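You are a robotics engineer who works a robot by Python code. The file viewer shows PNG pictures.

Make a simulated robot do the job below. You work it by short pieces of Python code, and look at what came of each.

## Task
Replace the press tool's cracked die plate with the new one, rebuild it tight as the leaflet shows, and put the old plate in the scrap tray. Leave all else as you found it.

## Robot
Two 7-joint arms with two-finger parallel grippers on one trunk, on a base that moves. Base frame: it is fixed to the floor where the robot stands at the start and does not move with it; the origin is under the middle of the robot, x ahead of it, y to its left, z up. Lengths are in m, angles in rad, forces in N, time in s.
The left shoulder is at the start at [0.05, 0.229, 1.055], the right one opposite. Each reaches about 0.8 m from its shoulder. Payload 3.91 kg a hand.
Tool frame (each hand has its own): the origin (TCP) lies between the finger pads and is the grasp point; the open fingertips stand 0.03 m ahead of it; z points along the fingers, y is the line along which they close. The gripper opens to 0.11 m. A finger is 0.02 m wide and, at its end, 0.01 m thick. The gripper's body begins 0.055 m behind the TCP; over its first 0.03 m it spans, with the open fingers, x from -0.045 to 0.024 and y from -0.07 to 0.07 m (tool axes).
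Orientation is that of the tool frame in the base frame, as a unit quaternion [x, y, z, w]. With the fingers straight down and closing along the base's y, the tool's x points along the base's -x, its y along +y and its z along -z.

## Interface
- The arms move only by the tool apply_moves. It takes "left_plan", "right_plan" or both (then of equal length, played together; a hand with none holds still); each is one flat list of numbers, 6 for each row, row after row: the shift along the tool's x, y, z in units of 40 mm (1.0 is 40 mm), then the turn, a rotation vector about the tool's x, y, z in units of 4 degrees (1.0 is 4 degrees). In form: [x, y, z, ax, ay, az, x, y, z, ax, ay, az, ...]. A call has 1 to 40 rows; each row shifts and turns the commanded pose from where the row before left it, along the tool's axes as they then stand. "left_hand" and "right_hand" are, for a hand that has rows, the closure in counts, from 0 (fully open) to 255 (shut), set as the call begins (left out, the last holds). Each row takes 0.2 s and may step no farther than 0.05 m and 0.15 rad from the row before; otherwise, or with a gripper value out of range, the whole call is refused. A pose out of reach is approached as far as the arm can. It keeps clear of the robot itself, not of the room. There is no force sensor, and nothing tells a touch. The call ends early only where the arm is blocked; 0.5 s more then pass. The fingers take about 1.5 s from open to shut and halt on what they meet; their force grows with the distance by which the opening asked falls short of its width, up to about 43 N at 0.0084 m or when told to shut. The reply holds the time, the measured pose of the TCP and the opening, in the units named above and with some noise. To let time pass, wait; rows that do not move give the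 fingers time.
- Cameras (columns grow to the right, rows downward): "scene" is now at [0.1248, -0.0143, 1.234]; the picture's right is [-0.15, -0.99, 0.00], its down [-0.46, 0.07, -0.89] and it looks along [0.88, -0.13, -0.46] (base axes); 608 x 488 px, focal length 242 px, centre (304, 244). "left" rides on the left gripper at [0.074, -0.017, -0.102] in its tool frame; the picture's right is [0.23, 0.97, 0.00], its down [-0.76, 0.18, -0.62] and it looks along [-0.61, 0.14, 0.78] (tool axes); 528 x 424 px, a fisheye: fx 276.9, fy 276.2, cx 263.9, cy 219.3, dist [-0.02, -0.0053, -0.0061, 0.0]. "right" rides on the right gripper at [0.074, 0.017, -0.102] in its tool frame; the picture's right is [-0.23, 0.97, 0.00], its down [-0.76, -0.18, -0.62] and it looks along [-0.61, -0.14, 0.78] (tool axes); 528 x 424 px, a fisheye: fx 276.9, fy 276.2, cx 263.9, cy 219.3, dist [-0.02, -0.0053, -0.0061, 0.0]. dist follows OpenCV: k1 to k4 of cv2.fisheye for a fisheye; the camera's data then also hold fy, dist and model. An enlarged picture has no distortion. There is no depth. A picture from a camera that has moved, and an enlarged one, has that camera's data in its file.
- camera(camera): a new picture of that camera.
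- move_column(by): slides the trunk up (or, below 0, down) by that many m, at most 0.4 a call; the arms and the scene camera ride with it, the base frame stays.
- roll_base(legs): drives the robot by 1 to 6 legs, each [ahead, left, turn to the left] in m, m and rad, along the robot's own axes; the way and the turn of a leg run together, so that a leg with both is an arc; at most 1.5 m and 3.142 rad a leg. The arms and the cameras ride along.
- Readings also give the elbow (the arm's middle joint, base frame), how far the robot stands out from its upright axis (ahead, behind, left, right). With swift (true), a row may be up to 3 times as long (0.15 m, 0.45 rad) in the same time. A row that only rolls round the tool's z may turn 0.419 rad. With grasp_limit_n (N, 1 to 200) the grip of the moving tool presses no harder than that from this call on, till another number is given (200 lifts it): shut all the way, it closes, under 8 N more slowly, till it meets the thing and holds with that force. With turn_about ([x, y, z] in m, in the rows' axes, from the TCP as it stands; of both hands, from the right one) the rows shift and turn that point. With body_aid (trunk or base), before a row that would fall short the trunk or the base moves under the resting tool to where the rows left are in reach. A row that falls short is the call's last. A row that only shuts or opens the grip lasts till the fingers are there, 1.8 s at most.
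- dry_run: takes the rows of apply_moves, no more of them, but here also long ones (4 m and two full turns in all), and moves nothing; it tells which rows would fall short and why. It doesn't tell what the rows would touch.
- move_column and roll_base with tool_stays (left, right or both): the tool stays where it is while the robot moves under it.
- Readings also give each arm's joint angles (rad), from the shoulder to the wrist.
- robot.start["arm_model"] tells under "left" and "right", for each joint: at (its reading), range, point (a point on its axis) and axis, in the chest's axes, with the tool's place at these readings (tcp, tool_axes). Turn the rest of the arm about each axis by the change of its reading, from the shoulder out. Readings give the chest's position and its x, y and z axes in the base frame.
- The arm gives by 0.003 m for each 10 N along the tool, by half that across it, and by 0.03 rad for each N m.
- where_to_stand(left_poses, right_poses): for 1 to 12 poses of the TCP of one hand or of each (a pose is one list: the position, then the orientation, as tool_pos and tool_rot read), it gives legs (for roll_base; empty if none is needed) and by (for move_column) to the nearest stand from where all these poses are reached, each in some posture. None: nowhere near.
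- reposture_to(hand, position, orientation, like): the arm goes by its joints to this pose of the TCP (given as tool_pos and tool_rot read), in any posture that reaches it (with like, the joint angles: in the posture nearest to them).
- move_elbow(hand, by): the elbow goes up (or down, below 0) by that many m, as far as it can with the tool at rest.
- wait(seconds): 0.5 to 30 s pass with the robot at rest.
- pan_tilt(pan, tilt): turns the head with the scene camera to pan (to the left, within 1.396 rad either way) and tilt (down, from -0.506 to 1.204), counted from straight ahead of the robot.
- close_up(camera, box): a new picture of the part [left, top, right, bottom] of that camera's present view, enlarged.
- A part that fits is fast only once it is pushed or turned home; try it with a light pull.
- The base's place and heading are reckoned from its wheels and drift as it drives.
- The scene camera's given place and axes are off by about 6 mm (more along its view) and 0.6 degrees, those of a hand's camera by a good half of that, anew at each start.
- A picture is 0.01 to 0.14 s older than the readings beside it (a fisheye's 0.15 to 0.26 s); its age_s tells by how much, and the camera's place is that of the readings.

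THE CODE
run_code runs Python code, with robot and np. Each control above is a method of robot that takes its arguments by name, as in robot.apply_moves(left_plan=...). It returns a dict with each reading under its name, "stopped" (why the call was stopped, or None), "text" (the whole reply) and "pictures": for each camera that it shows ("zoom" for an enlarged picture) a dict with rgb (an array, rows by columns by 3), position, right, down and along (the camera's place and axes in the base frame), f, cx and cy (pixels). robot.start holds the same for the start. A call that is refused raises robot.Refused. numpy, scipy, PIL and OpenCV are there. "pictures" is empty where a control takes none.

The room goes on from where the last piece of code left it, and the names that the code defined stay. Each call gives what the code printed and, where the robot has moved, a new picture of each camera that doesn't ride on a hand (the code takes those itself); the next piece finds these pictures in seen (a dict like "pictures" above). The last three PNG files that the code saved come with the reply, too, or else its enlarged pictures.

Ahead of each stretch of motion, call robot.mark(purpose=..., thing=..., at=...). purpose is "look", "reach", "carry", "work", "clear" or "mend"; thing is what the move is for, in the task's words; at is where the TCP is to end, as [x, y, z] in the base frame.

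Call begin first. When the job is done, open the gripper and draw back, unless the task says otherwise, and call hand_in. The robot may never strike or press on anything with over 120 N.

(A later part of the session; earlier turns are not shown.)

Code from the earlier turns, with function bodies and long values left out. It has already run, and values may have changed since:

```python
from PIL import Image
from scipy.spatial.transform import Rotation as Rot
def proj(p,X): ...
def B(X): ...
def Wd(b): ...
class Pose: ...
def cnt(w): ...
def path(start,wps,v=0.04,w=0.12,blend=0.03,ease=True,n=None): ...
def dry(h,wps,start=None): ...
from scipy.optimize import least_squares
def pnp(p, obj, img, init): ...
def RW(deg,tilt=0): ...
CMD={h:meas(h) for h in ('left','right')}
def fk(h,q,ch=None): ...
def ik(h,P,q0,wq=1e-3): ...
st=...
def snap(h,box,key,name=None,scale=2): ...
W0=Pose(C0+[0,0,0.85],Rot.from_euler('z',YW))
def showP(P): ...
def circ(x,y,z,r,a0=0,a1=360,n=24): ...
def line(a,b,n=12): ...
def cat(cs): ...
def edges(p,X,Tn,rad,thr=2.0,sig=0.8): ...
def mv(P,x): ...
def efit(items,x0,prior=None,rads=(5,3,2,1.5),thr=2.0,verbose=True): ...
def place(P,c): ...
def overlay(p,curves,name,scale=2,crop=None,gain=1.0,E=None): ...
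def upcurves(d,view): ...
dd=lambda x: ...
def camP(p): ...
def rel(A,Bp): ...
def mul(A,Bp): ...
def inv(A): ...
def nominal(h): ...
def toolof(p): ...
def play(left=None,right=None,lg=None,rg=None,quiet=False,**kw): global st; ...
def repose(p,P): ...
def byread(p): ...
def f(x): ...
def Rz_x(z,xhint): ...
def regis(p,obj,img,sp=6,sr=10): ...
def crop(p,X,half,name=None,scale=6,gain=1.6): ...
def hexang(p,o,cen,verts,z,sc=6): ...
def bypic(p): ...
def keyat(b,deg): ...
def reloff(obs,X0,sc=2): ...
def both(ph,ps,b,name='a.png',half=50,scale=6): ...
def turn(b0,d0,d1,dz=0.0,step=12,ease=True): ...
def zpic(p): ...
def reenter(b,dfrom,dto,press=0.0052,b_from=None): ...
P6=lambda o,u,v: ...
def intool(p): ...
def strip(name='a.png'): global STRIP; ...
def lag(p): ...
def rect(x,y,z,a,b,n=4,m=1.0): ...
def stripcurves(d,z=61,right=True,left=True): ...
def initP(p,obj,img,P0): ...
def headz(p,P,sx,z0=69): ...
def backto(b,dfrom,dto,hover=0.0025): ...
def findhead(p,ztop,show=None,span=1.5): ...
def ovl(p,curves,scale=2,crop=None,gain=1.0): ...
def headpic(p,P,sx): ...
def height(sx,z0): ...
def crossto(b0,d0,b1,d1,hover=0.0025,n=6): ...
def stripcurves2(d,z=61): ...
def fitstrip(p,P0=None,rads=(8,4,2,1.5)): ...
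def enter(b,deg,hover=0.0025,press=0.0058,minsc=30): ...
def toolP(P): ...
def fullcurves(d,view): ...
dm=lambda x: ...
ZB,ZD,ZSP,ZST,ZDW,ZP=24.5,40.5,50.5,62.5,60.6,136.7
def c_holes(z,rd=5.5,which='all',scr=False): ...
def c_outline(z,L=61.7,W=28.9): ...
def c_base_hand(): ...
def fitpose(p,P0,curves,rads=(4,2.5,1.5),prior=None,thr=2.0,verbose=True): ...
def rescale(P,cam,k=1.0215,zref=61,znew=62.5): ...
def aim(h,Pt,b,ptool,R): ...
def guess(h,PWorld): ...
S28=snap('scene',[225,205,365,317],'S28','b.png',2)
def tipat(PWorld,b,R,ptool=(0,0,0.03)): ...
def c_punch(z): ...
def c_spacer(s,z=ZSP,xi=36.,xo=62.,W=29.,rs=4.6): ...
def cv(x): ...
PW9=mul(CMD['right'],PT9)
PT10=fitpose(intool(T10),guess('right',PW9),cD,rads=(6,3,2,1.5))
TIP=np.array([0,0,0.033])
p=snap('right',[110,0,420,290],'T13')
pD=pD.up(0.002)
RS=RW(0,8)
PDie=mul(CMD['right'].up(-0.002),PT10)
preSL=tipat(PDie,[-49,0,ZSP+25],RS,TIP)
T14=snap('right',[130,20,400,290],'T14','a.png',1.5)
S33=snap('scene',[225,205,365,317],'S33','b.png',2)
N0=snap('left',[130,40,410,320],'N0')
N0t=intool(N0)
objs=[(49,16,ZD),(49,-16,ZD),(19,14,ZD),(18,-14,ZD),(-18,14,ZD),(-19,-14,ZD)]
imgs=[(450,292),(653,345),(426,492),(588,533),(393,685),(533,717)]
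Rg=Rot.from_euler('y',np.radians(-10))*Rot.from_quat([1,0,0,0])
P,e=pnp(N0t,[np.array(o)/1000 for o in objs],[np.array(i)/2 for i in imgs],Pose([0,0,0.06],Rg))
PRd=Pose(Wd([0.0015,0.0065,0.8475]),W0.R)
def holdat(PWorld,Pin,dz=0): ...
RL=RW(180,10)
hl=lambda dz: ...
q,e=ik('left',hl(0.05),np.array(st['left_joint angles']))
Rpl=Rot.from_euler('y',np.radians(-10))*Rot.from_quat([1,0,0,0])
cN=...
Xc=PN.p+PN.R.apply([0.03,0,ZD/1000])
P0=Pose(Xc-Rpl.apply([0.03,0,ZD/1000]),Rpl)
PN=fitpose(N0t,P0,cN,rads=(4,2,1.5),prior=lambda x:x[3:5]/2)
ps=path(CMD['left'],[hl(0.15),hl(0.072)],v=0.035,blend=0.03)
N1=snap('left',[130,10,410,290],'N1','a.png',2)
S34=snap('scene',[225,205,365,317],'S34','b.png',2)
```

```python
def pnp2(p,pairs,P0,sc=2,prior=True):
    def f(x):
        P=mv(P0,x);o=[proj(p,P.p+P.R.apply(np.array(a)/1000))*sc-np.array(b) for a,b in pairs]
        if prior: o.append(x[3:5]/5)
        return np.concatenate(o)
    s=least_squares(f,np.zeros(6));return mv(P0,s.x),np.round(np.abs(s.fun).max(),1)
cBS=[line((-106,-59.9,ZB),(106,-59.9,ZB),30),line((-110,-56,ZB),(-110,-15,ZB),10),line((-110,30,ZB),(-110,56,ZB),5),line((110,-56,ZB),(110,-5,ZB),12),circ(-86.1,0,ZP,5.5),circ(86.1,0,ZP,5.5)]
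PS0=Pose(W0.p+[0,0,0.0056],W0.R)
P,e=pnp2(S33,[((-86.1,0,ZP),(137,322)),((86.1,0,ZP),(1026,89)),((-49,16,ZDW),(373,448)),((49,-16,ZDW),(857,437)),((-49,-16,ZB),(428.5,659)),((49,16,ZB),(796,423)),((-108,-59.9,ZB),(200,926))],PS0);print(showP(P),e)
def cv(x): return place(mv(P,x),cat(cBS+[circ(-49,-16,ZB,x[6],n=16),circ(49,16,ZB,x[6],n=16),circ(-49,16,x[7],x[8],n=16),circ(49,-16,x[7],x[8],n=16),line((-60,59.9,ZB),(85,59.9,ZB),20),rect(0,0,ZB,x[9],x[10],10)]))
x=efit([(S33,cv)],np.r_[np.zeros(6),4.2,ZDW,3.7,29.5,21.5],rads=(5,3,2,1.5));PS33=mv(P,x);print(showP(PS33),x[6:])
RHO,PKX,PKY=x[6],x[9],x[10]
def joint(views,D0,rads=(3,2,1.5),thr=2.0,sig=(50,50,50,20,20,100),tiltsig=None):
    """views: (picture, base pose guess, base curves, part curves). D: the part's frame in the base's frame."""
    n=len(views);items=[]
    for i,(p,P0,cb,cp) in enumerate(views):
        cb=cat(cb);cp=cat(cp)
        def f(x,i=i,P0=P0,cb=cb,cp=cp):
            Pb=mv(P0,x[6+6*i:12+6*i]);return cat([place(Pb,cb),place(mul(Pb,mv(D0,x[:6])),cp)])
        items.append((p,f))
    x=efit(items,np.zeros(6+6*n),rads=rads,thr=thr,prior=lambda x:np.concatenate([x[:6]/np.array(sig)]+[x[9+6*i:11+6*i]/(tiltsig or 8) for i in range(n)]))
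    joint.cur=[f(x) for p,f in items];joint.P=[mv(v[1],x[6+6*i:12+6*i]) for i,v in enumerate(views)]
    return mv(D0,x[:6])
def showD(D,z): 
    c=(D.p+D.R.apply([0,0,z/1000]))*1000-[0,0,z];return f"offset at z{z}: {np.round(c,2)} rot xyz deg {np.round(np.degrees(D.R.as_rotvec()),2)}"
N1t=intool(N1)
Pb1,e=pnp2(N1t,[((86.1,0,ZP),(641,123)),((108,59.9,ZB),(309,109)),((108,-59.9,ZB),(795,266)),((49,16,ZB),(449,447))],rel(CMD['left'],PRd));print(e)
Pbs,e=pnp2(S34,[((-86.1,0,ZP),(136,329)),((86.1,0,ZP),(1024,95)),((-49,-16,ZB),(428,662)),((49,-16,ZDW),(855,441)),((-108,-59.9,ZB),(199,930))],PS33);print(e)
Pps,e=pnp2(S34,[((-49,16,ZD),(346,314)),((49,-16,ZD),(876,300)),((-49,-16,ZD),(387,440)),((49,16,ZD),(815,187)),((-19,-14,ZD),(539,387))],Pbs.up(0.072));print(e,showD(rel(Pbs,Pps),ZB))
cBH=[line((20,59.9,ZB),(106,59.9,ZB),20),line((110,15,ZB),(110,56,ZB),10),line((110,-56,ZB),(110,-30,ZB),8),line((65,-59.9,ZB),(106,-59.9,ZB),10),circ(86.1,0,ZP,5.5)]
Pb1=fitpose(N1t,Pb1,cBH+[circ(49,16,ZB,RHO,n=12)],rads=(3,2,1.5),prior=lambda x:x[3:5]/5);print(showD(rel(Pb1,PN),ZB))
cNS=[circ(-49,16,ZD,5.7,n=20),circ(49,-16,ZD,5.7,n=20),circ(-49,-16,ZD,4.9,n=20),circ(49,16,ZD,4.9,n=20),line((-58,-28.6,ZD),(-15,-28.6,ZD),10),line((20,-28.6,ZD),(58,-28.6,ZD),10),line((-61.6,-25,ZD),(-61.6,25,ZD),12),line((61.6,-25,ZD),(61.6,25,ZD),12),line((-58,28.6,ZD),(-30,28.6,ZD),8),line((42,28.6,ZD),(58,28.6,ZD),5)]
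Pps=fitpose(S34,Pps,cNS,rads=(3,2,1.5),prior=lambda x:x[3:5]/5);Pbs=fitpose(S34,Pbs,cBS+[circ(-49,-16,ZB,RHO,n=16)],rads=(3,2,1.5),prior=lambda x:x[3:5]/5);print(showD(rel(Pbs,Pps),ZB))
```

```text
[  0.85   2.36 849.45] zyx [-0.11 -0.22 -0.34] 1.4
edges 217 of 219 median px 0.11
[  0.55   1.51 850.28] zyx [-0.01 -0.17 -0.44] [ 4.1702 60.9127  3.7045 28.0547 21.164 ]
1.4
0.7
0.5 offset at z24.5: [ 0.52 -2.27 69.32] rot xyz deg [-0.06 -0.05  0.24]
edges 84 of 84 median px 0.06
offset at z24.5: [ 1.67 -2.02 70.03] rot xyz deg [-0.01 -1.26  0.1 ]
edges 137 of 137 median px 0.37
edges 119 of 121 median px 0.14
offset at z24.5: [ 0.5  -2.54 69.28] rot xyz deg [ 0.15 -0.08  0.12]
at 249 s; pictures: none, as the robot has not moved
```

```python
cBS2=cBS+[circ(-49,-16,ZB,RHO,n=16)]
D1=joint([(S34,Pbs,cBS2,cNS),(N1t,Pb1,cBH,cN)],rel(Pbs,Pps));print(showD(D1,ZB))
def correct(h,D,zref,dz_goal,yaw=True):
    """new aim that puts the part's point (0,0,zref) over its seat at dz_goal (m)"""
    c=D.p+D.R.apply([0,0,zref/1000])-[0,0,zref/1000]
    dy=-D.R.as_rotvec()[2] if yaw else 0
    return Pose(CMD[h].p+W0.R.apply(np.array([0,0,dz_goal])-c),Rot.from_euler('z',dy)*CMD[h].R)
g=correct('left',D1,ZB,0.0395)
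play(left=path(CMD['left'],[g.up(0.012),g],v=0.012)+[g,g])
N2=snap('left',[130,10,410,290],'N2','a.png',1.5);N2t=intool(N2)
S35=snap('scene',[225,205,365,317],'S35','b.png',2)
Dg=Pose([0,0,0.0395],Rot.identity())
Pbs=fitpose(S35,Pbs,cBS,rads=(8,4,2),prior=lambda x:x[3:5]/5)
Pps=fitpose(S35,mul(Pbs,Dg),cNS,rads=(6,3,2,1.5),prior=lambda x:x[3:5]/3);print('scene',showD(rel(Pbs,Pps),ZB))
PNj=mul(joint.P[1],D1)
cBH2=[line((20,59.9,ZB),(106,59.9,ZB),20),line((110,25,ZB),(110,56,ZB),10),line((110,-56,ZB),(110,-40,ZB),6),line((65,-59.9,ZB),(106,-59.9,ZB),10)]
Pb2=fitpose(N2t,mul(PNj,inv(Dg)),cBH2,rads=(8,4,2,1.5),prior=lambda x:x[3:5]/2);print('hand',showD(rel(Pb2,PNj),ZB))
D2=joint([(S35,Pbs,cBS,cNS),(N2t,Pb2,cBH2,cN)],rel(Pbs,Pps));print(showD(D2,ZB))
```

```text
edges 449 of 468 median px 0.23
offset at z24.5: [ 0.85 -2.06 68.77] rot xyz deg [0.34 0.08 0.24]
left at [-0.0031  0.0059  0.9469] err mm [ 0.2  0.4 -0.8] rot err deg [-0.13 -0.17  0.01] open 0.0578 q [1.717, 0.073, -1.712, 1.731, -1.454, 1.248, 0.058] t 250.3
edges 103 of 105 median px 0.13
edges 137 of 137 median px 0.31
scene offset at z24.5: [ 0.11 -1.79 40.09] rot xyz deg [ 0.05  0.03 -0.28]
edges 46 of 46 median px 0.06
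hand offset at z24.5: [-0.18 -0.75 37.25] rot xyz deg [ 0.1  -0.02 -0.34]
edges 415 of 426 median px 0.19
offset at z24.5: [ 0.27 -1.33 39.48] rot xyz deg [ 0.16 -0.2  -0.43]
at 250 s; pictures: scene, a.png, b.png
```

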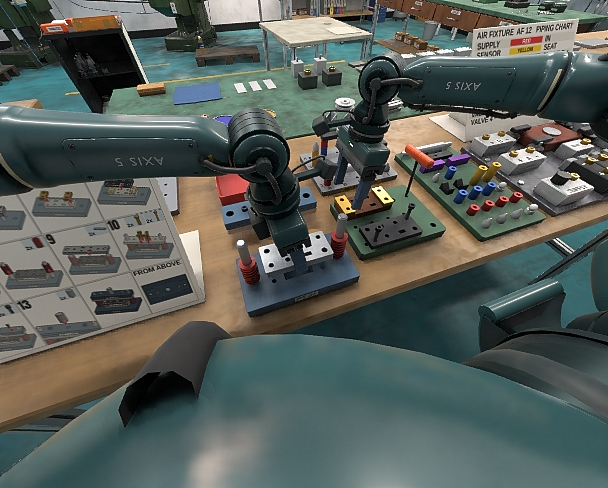

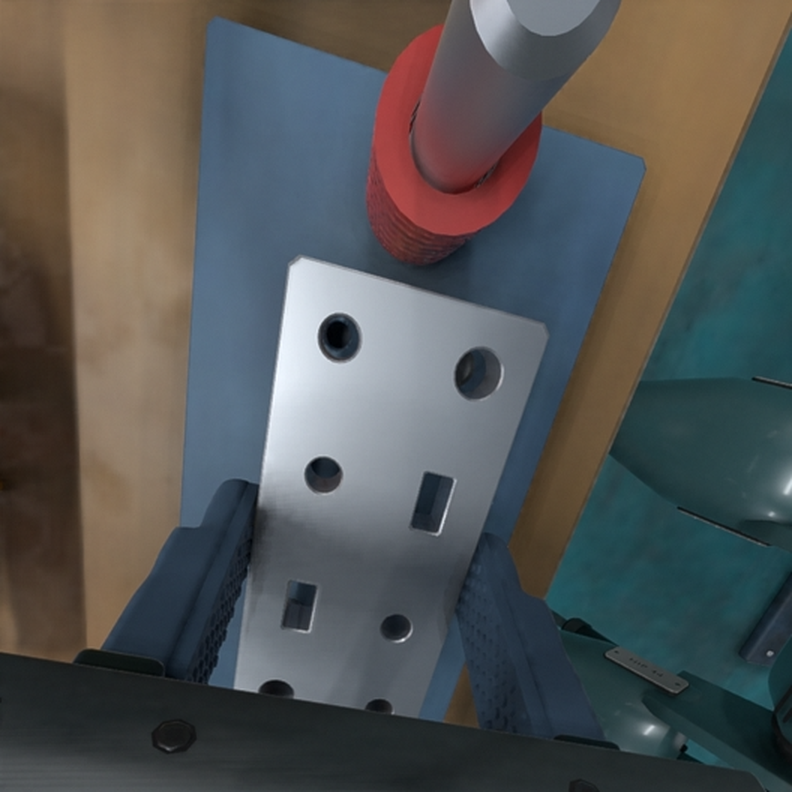

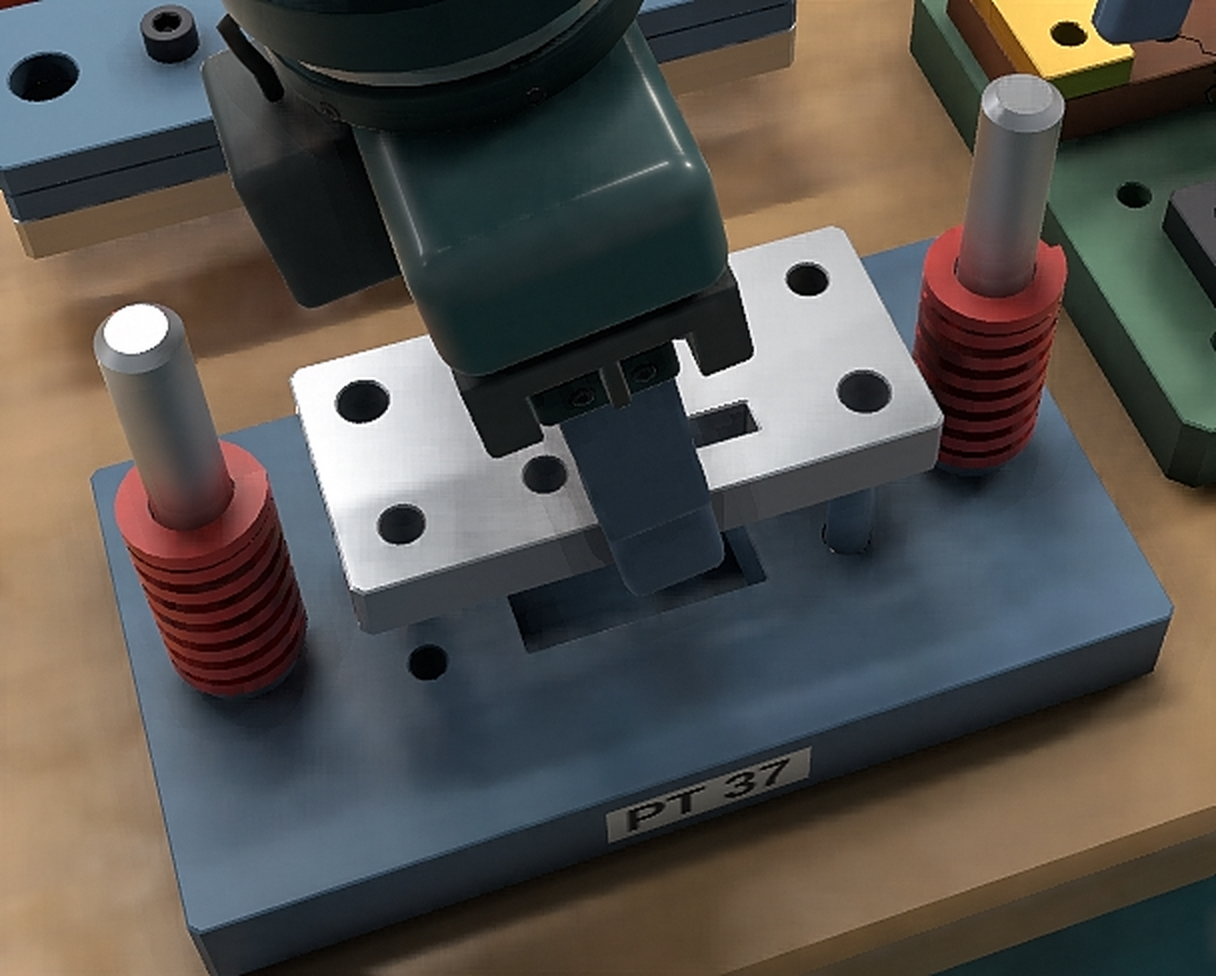

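```python
gN=correct('left',D2,ZB,0.0)
play(left=[gN.up(z) for z in (0.0385,0.0365,0.034,0.031,0.028,0.028)])
p=snap('left',[130,10,410,290],'N3','a.png',1.5)
print((mul(camP(p),inv(nominal('left'))).p[2]-CMD['left'].p[2])*1000)
```

```text
left at [-0.0018  0.0071  0.9347] err mm [ 1.7  0.3 -1.5] rot err deg [-0.06 -0.2  -0.03] open 0.0578 q [1.7, 0.068, -1.731, 1.726, -1.475, 1.232, 0.066] t 251.7
0.355169038507519
at 252 s; pictures: scene, a.png
```

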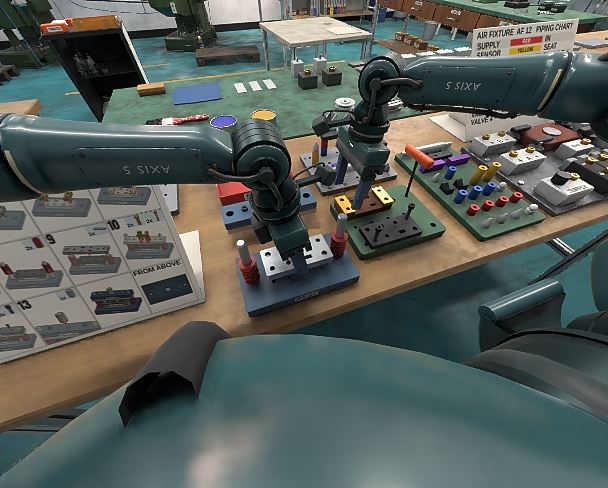

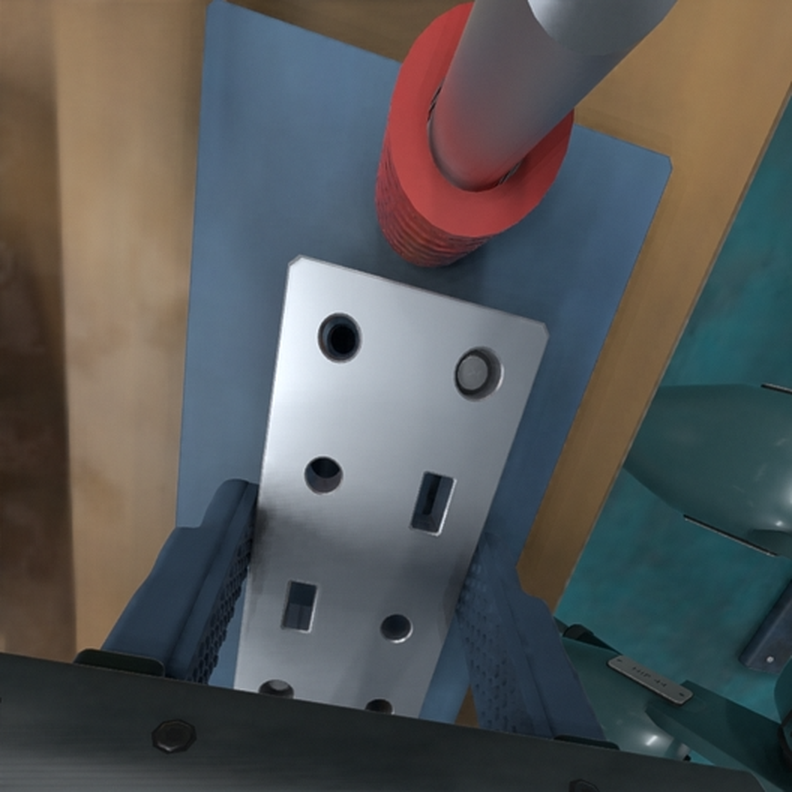

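```python
robot.mark(purpose='work',thing='new die plate, pushed home',at=list(gN.p))
play(left=[gN.up(z) for z in (0.022,0.015,0.008,0.003,0.0,-0.003,-0.005,-0.005)])
N4=snap('left',[130,10,410,290],'N4')
S36=snap('scene',[225,205,365,317],'S36','b.png',2)
Pbs=fitpose(S36,Pbs,cBS,rads=(8,4,2),prior=lambda x:x[3:5]/5)
cNS2=[circ(-49,-16,ZD,4.9,n=20),circ(49,16,ZD,4.9,n=20),line((-58,-28.6,ZD),(-15,-28.6,ZD),10),line((20,-28.6,ZD),(58,-28.6,ZD),10),line((-61.6,-25,ZD),(-61.6,25,ZD),12),line((61.6,-25,ZD),(61.6,25,ZD),12)]
Pps=fitpose(S36,Pbs,cNS2,rads=(6,3,2,1.5),prior=lambda x:np.r_[x[3:5]/5,x[:2]/0.3]);print('scene',showD(rel(Pbs,Pps),ZB))
```

```text
left at [-0.0035  0.007   0.9078] err mm [0.  0.1 4.6] rot err deg [-0.2  -0.28 -0.04] open 0.0578 q [1.653, 0.061, -1.775, 1.716, -1.525, 1.192, 0.068] t 253.4
edges 103 of 105 median px 0.12
edges 84 of 84 median px 0.22
scene offset at z24.5: [ 0.37 -0.44  1.18] rot xyz deg [ 0.08 -0.04  0.1 ]
at 253 s; pictures: scene, b.png
```

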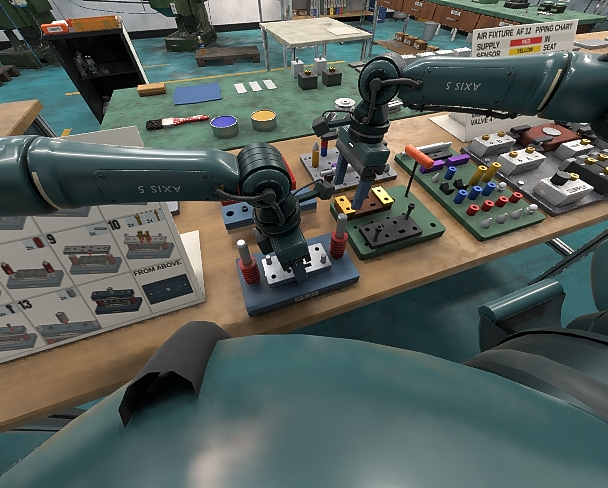

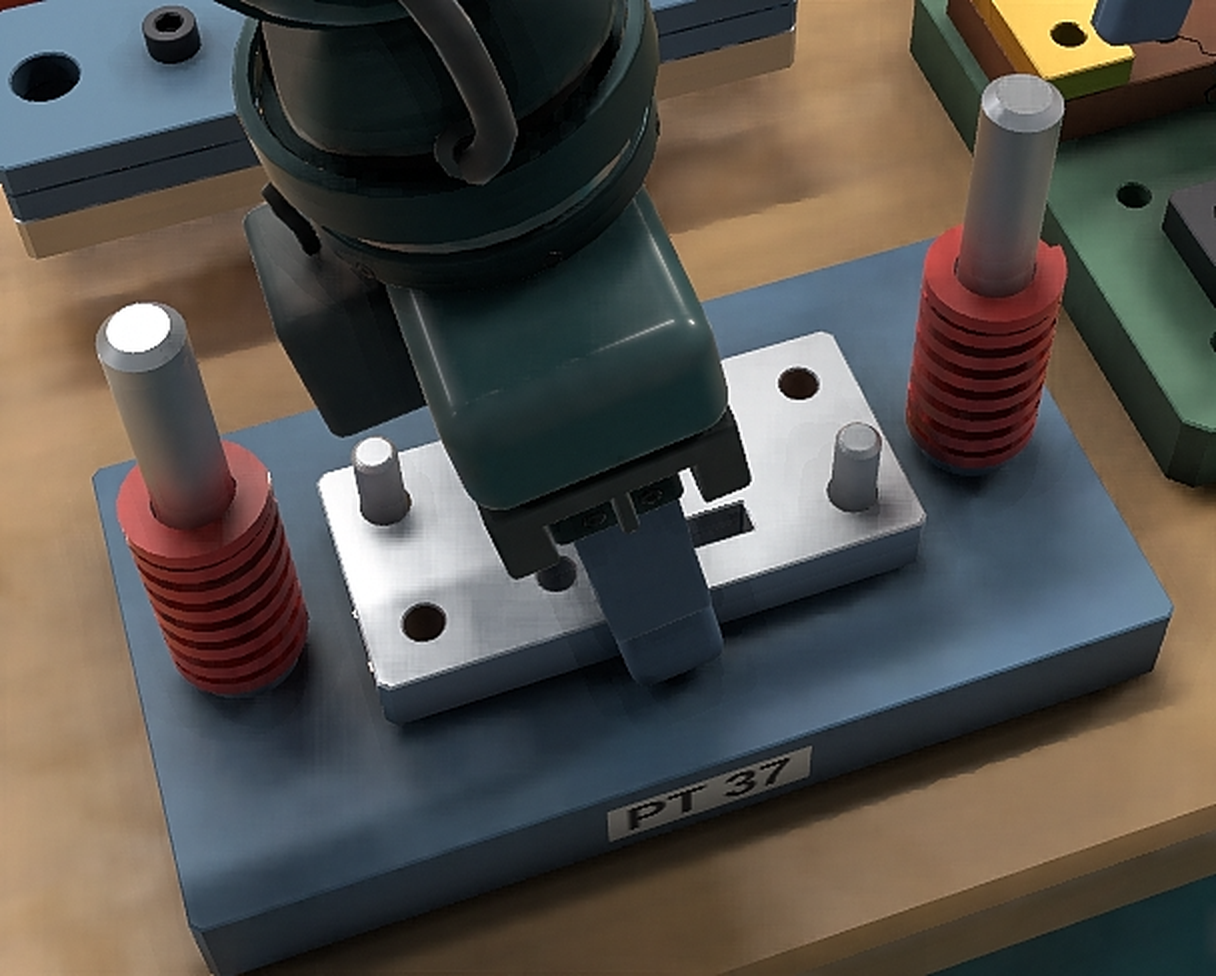

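```python
T14t=intool(T14)
P,e=pnp2(T14t,[((-49,-16,ZSP),(345,493)),((-49,16,ZSP),(448,470)),((-19,-14,ZD),(376,562)),((19,14,ZD),(473,636)),((-18,14,ZD),(456,549)),((18,-14,ZD),(399,647))],guess('right',PDie),sc=1.5);print(e)
cSL=c_spacer(-1,50.3,rs=4.5)+[circ(-49,16,50.3,5.5,n=16)]
P=fitpose(T14t,P,cSL+c_punch(ZD),rads=(3,2,1.5),prior=lambda x:x[3:5]/3);PDie=mul(CMD['right'],P);print(showP(PDie))
yawD=np.degrees((W0.R.inv()*PDie.R).as_euler('zyx')[0])
RS=RW(yawD+0.25,8)
gSL=tipat(PDie,[-49,0,ZD+3.3],RS,TIP);print(B(gSL.p))
robot.mark(purpose='clear',thing='new die plate',at=list(Wd([-0.33,-0.03,1.12])))
play(left=[gN.up(-0.002),gN.up(0.0),gN.up(0.002)],lg=cnt(0.078),quiet=True)
parkL=Pose(Wd([-0.33,-0.04,1.12]),RL)
pl_=path(CMD['left'],[gN.up(0.15),parkL],v=0.04,blend=0.03)
pr_=[CMD['right']]*max(0,len(pl_)-6)+path(CMD['right'],[gSL],v=0.014)
pr_+=[gSL]*max(1,len(pl_)-len(pr_))
robot.mark(purpose='reach',thing='left spacer',at=list(gSL.p))
play(left=pl_,right=pr_)
T15=snap('right',[130,40,400,290],'T15','a.png',1.5)
S37=snap('scene',[225,205,365,317],'S37','b.png',2)
PT15=fitpose(intool(T15),guess('right',PDie),cSL+c_punch(ZD)[:2],rads=(6,3,2,1.5),prior=lambda x:x[3:5]/3);print(toolP(PT15),'tip',(inv(PT15).p+inv(PT15).R.apply(TIP))*1000)
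```

```text
0.8
edges 132 of 132 median px 0.46
[203.86 111.26 843.57] zyx [-0.01  0.07  0.11]
[0.1595 0.1112 0.9201]
left at [-0.3297 -0.0401  1.1186] err mm [ 0.3 -0.1 -1.4] rot err deg [ 0.07  0.12 -0.09] open 0.0778 q [1.939, 1.159, -1.332, 2.187, -1.016, 1.777, -0.419] t 257.6
right at [0.1592 0.1132 0.9223] err mm [-0.3  2.   2.2] rot err deg [ 0.15 -0.2  -0.25] open 0.0779 q [1.73, 0.988, -1.857, 1.766, -1.412, 1.311, -0.833] t 257.6
edges 104 of 104 median px 0.45
[-55.41   1.07  69.68] rot [ 0.05 -8.36 -0.38] tip [-49.4725  -1.3778  44.3496]
at 258 s; pictures: scene, a.png, b.png
```

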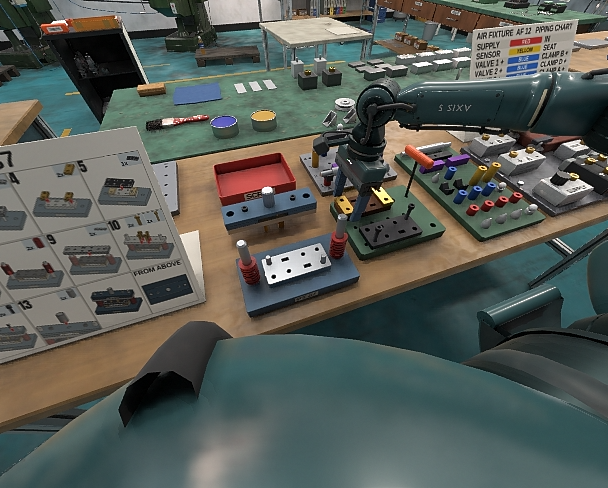

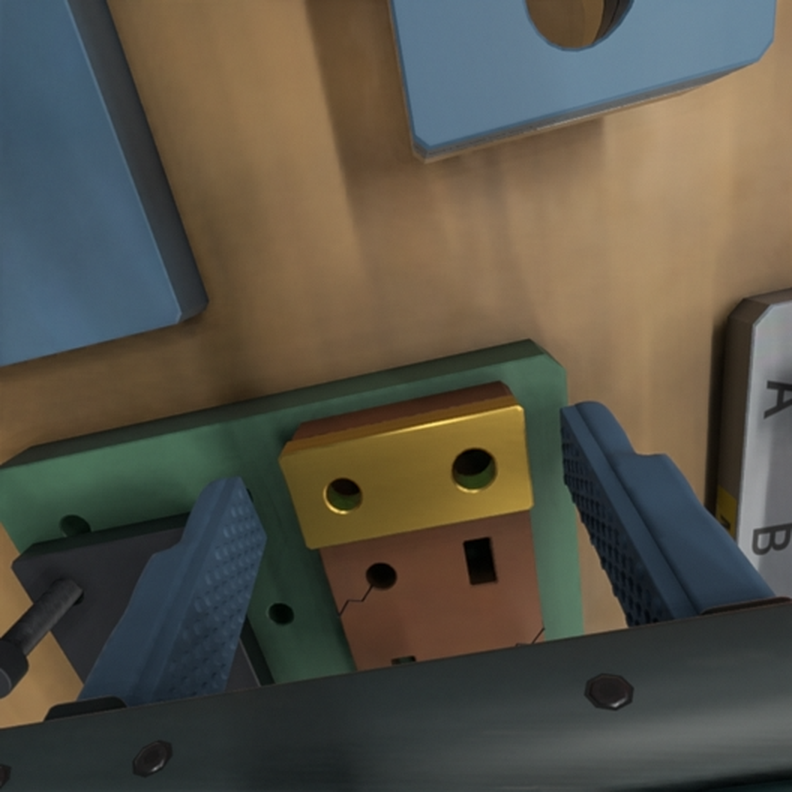

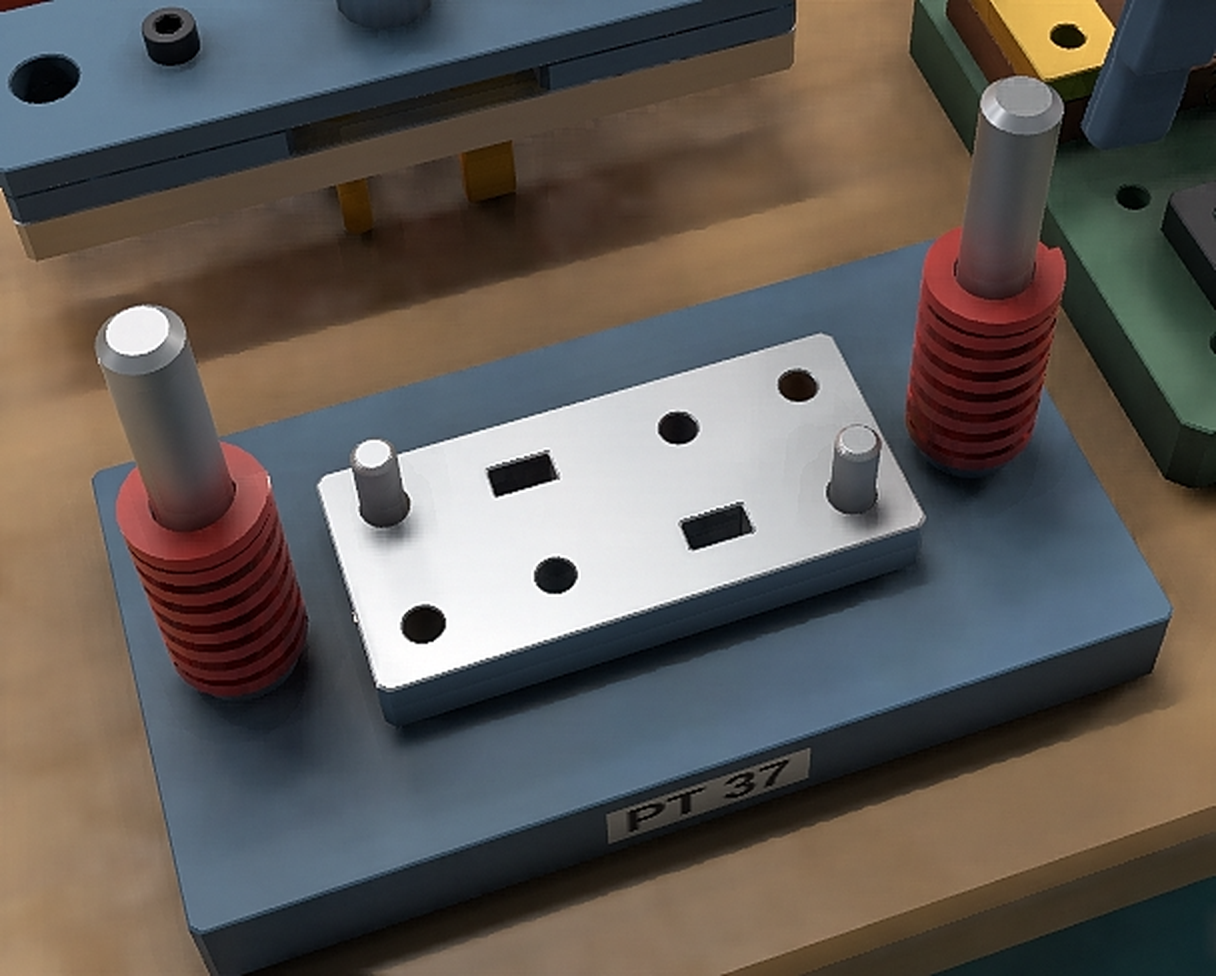

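```python
cc=[circ(-19,-14,ZD,4.65,n=16),rect(18,-14,ZD,7.5,4.1)]
for nm,p in (('old',S28),('new',S37)):
    Pb=fitpose(p,Pbs,cBS,rads=(8,4,2),prior=lambda x:x[3:5]/5,verbose=False)
    x=efit([(p,lambda x:place(mul(Pb,Pose([x[0]/1000,0,x[1]/1000],Rot.identity())),cat(cc)))],[0,0],rads=(3,2,1.5),verbose=False);print(nm,x)
gSL=aim('right',PT15,[-49,0,ZD+3.3],TIP,RS)
play(right=[gSL]*3,rg=255)
T16=snap('right',[130,40,400,290],'T16')
robot.mark(purpose='carry',thing='left spacer',at=list(tipat(PW9,[-49,0,ZD+3.3],RS,TIP).p))
play(right=[gSL.up(z) for z in (0.004,0.012,0.022,0.03,0.03)])
T17=snap('right',[180,110,360,270],'T17','a.png',1.5)
```

```text
old [0.1102 0.0723]
new [0.5209 0.5525]
right at [0.1595 0.1144 0.9211] err mm [-0.5  1.8  1.5] rot err deg [ 0.15 -0.2  -0.25] open 0.0578 q [1.726, 0.986, -1.855, 1.759, -1.412, 1.309, -0.836] t 258.8
right at [0.1605 0.1146 0.9515] err mm [0.5 2.  1.9] rot err deg [ 0.15 -0.2  -0.25] open 0.0577 q [1.775, 0.993, -1.82, 1.765, -1.375, 1.379, -0.831] t 260.0
at 260 s; pictures: scene, a.png
```

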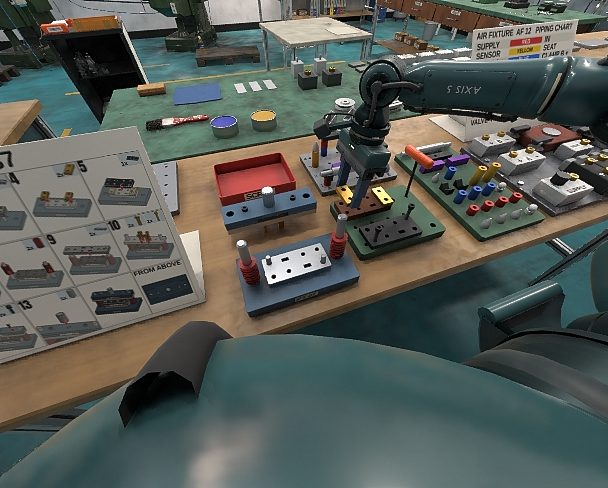

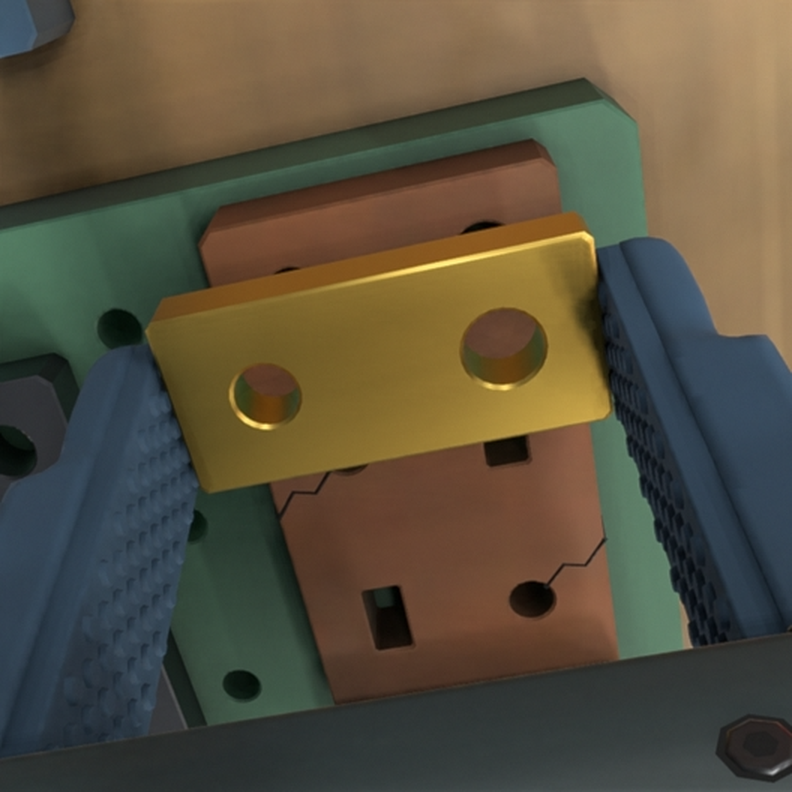

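```python
T17t=intool(T17)
cSLh=c_spacer(-1,50.3,36.4,61.6,28.6,4.9)+[circ(-49,16,50.3,5.8,n=16)]
P,e=pnp2(T17t,[((-49,-16,50.3),(265,396)),((-49,16,50.3),(504,348))],PT15,sc=1.5)
PSL=fitpose(T17t,PT15,cSLh,rads=(8,4,2,1.5),prior=lambda x:x[3:5]/2);print(toolP(PSL),showD(rel(PT15,PSL),ZD))
hs=lambda dz:Pose(mul(PW9.up(dz),inv(PSL)).p,RW(0.0,8))
def holdR(PWorld,Pin,R,bref,dz):
    # aim with orientation R that puts the part's point bref over its seat, dz higher
    X=PWorld.p+PWorld.R.apply(np.array(bref)/1000)+[0,0,dz];return Pose(X-R.apply(Pin.p+Pin.R.apply(np.array(bref)/1000)),R)
hs=lambda dz:holdR(PW9,PSL,RW(0.0,8),[-49,16,ZD],dz)
ps=path(CMD['right'],[Pose(np.r_[CMD['right'].p[:2],1.035],RS),hs(0.115),hs(0.025)],v=0.035,blend=0.03)
play(right=ps+[ps[-1]]*2)
T18=snap('right',[130,20,400,290],'T18','a.png',2)
S38=snap('scene',[225,205,365,317],'S38','b.png',2)
```

```text
edges 53 of 76 median px 0.16
[-57.38   0.15  64.81] rot [  0.05 -12.07  -0.25] offset at z40.5: [ 0.06 -0.92  4.44] rot xyz deg [ 0.02 -3.7   0.13]
right at [-0.042   0.0046  0.9462] err mm [0.  1.2 1.6] rot err deg [-0.12  0.13  0.11] open 0.0577 q [1.815, 0.56, -1.829, 2.103, -1.449, 1.218, -0.059] t 263.8
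at 264 s; pictures: scene, a.png, b.png
```

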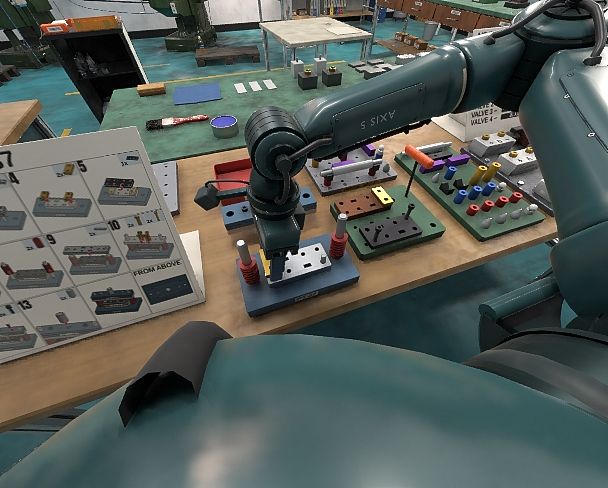

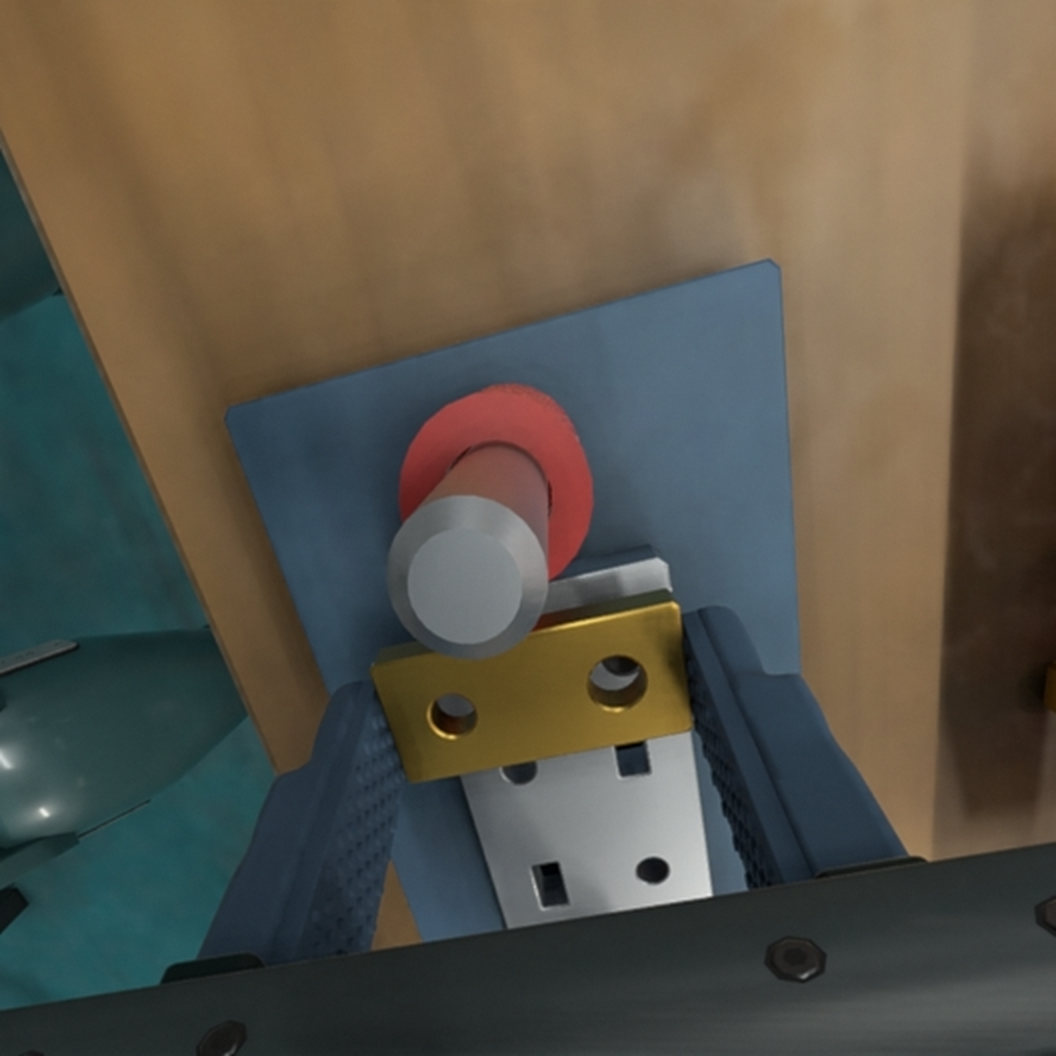

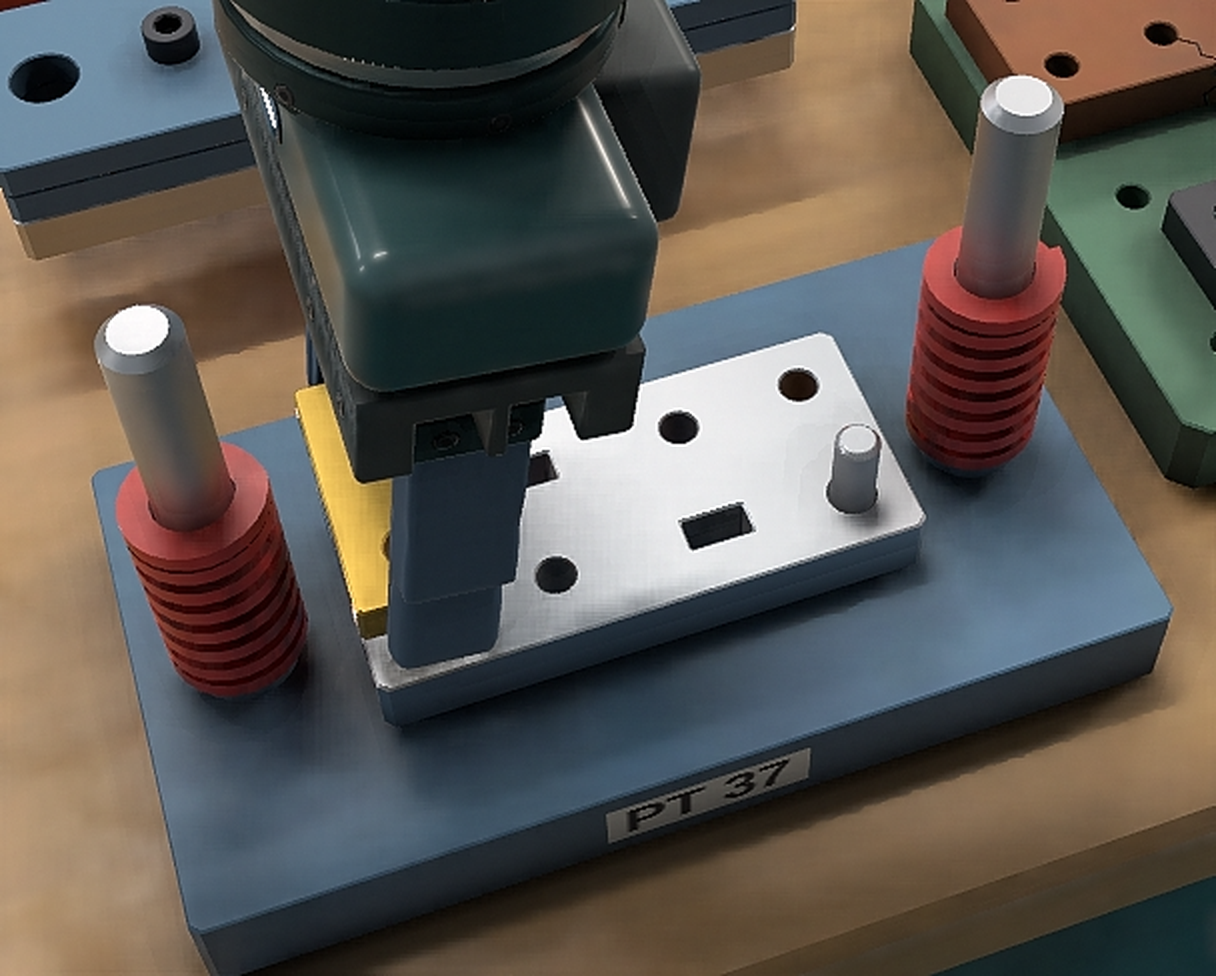

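```python
def fitn(p,P0,curves,free='xyzw',ref=(0,0,0),rads=(4,2.5,1.5),thr=2.0,verbose=True):
    """shift along the object's own axes and turn about its z through ref; tilt stays as given"""
    c=cat(curves) if isinstance(curves,list) else curves;ref=np.array(ref)/1000
    def mk(x):
        d=dict(zip(free,x));Rw=Rot.from_euler('z',d.get('w',0)/1000)
        return mul(P0,Pose(ref-Rw.apply(ref)+np.array([d.get(k,0) for k in 'xyz'])/1000,Rw))
    x=efit([(p,lambda x:place(mk(x),c))],np.zeros(len(free)),rads=rads,thr=thr,verbose=verbose);return mk(x)
def shiftto(p,P0,pairs,sc,ref):
    ref=np.array(ref)/1000
    def mk(x):
        Rw=Rot.from_euler('z',x[2]/1000);return mul(P0,Pose(ref-Rw.apply(ref)+np.r_[x[:2],0]/1000,Rw))
    s=least_squares(lambda x:np.concatenate([proj(p,mk(x).p+mk(x).R.apply(np.array(a)/1000))*sc-np.array(b) for a,b in pairs]),np.zeros(3));return mk(s.x),np.round(np.abs(s.fun).max(),1)
P,e=shiftto(T17t,PT15,[((-49,-16,50.3),(265,396)),((-49,16,50.3),(504,348))],1.5,(-49,0,0));print(e)
PSL=fitn(T17t,P,cSLh,ref=(-49,0,0),rads=(3,2,1.5));print(toolP(PSL),showD(rel(PT15,PSL),ZD))
T18t=intool(T18)
Pb,e=pnp2(T18t,[((-86.1,0,ZP),(463,586)),((-108,59.9,ZB),(780,268)),((-108,-59.9,ZB),(225,416)),((19,14,ZD),(653,870)),((18,-14,ZD),(550,885))],guess('right',PW9));print(e)
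cB18=[line((-110,-56,ZB),(-110,56,ZB),30),line((-106,59.9,ZB),(-35,59.9,ZB),16),line((-106,-59.9,ZB),(-50,-59.9,ZB),14),circ(-86.1,0,ZP,5.5),circ(19.4,14.2,ZD,4.7,n=16),rect(18.4,-13.8,ZD,7.5,4.1),line((-10,28.8,ZD),(30,28.8,ZD),10),line((-10,-28.4,ZD),(30,-28.4,ZD),10)]
Pb=fitpose(T18t,Pb,cB18,rads=(3,2,1.5));print(toolP(Pb))
PSL2=fitn(T18t,PSL,[line((-36.4,-26,50.3),(-36.4,26,50.3),14),line((-61.6,8,50.3),(-61.6,26,50.3),6),circ(-49,-16,50.3,4.9,n=16),circ(-49,16,50.3,5.8,n=16)],free='xyw',ref=(-49,0,0),rads=(2,1.5))
for Pin in (PSL,PSL2):
    D=rel(Pb,Pin);print('dowel hole',(D.p+D.R.apply([-0.049,0.016,ZD/1000]))*1000-[-49,16,ZD],'screw hole',(D.p+D.R.apply([-0.049,-0.016,ZD/1000]))*1000-[-49,-16,ZD],np.degrees(D.R.as_rotvec()))
Image.fromarray(ovl(T18t,[place(Pb,cat(cB18)),place(PSL,cat(cSLh)),place(Pb,circ(-49,16,ZDW,3.7))],3,[500,600,1250,1400],1.3)).save('a.png')
```

```text
2.9
edges 67 of 76 median px 0.48
[-53.81  -0.03  66.58] rot [ 0.03 -8.36 -0.01] offset at z40.5: [-1.12 -1.11  3.3 ] rot xyz deg [ 0.   -0.    0.37]
2.8
edges 132 of 132 median px 0.15
[-58.07   2.13  91.41] rot [-0.2  -8.42 -0.03]
edges 48 of 52 median px 0.32
dowel hole [-0.5419 -2.4127 25.2911] screw hole [-0.5406 -2.4124 25.1608] [0.2334 0.0561 0.0025]
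dowel hole [-0.3803 -2.6651 25.2899] screw hole [-0.4112 -2.6648 25.1596] [ 0.2334  0.0562 -0.0552]
at 264 s; pictures: a.png
```

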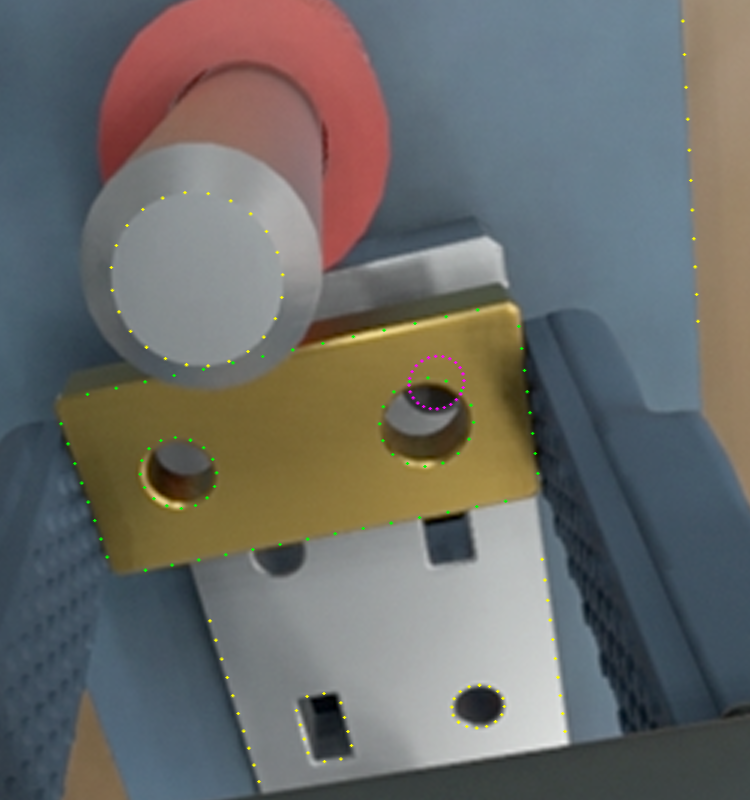

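```python
Pbs=fitpose(S38,Pbs,cBS,rads=(8,4,2),prior=lambda x:x[3:5]/5,verbose=False)
D0=rel(Pb,PSL2)
cSs=[line((-61.8,-26,50.3),(-61.8,26,50.3),16),line((-60.5,-28.8,50.3),(-55.5,-28.8,50.3),4),line((-60.5,-29,40.5),(-55.5,-29,40.5),4),line((-60.5,28.8,50.3),(-54,28.8,50.3),4)]
cSh=[line((-36.2,-26,50.3),(-36.2,26,50.3),14),circ(-49,-16,50.3,4.7,90,270,n=10),circ(-49,16,50.3,5.7,90,270,n=10),line((-62,12,40.5),(-62,26,40.5),6)]
Image.fromarray(np.hstack([ovl(S38,[place(mul(Pbs,D0),cat(cSs))],5,[650,900,1150,1700],1.3),ovl(T18t,[place(PSL2,cat(cSh))],4,[900,900,1500,1700],1.3)])).save('a.png')
def mk(x):
    Rw=Rot.from_euler('z',x[3]/1000);ref=np.array([-0.049,0,0]);return mul(D0,Pose(ref-Rw.apply(ref)+np.array(x[:3])/1000,Rw))
x=efit([(S38,lambda x:place(mul(Pbs,mk(x)),cat(cSs))),(T18t,lambda x:place(mul(Pb,mk(x)),cat(cSh)))],np.zeros(4),rads=(4,3,2,1.5));D=mk(x);print(x)
print('dowel hole',(D.p+D.R.apply([-0.049,0.016,ZD/1000]))*1000-[-49,16,ZD],'screw hole',(D.p+D.R.apply([-0.049,-0.016,ZD/1000]))*1000-[-49,-16,ZD],np.degrees(D.R.as_rotvec()))
```

```text
edges 67 of 68 median px 0.38
[ 0.4497  0.7365 -0.9791 -7.8244]
dowel hole [ 0.1944 -1.9257 24.3133] screw hole [-0.0869 -1.9242 24.1832] [ 0.2331  0.0571 -0.5035]
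at 264 s; pictures: a.png
```

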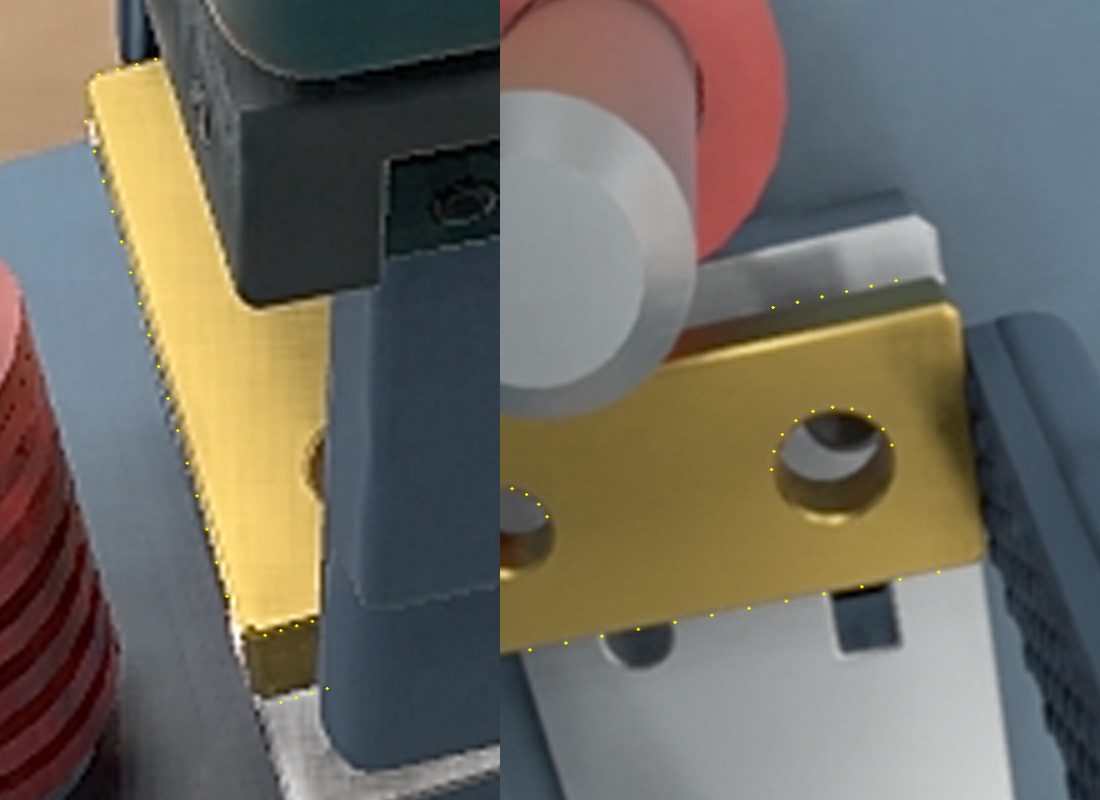

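```python
gP=Pose(CMD['right'].p+W0.R.apply([0.0002,0.0021,-0.0243]),Rot.from_euler('z',np.radians(0.2))*CMD['right'].R)
play(right=[gP.up(z) for z in (0.0232,0.0215,0.019,0.016,0.013,0.013)])
p=snap('right',[130,20,400,290],'T19');L=lag(p);print(L)
if L<4:
    play(right=[gP.up(z) for z in (0.008,0.003,0.0,-0.002,-0.002)])
T20=snap('right',[180,80,380,280],'T20','a.png',1.5);print(lag(T20))
S39=snap('scene',[235,225,315,289],'S39','b.png',1.5)
```

```text
right at [-0.0426  0.0081  0.9336] err mm [-0.8  2.6  0.3] rot err deg [-0.25  0.05 -0.21] open 0.0577 q [1.792, 0.555, -1.845, 2.091, -1.475, 1.204, -0.073] t 265.1
1.6310990762329336
right at [-0.0418  0.0087  0.921 ] err mm [0.  3.2 2.7] rot err deg [ 0.11  0.05 -0.18] open 0.0577 q [1.778, 0.548, -1.878, 2.084, -1.499, 1.173, -0.072] t 266.2
3.4196287842122586
at 266 s; pictures: scene, a.png, b.png
```

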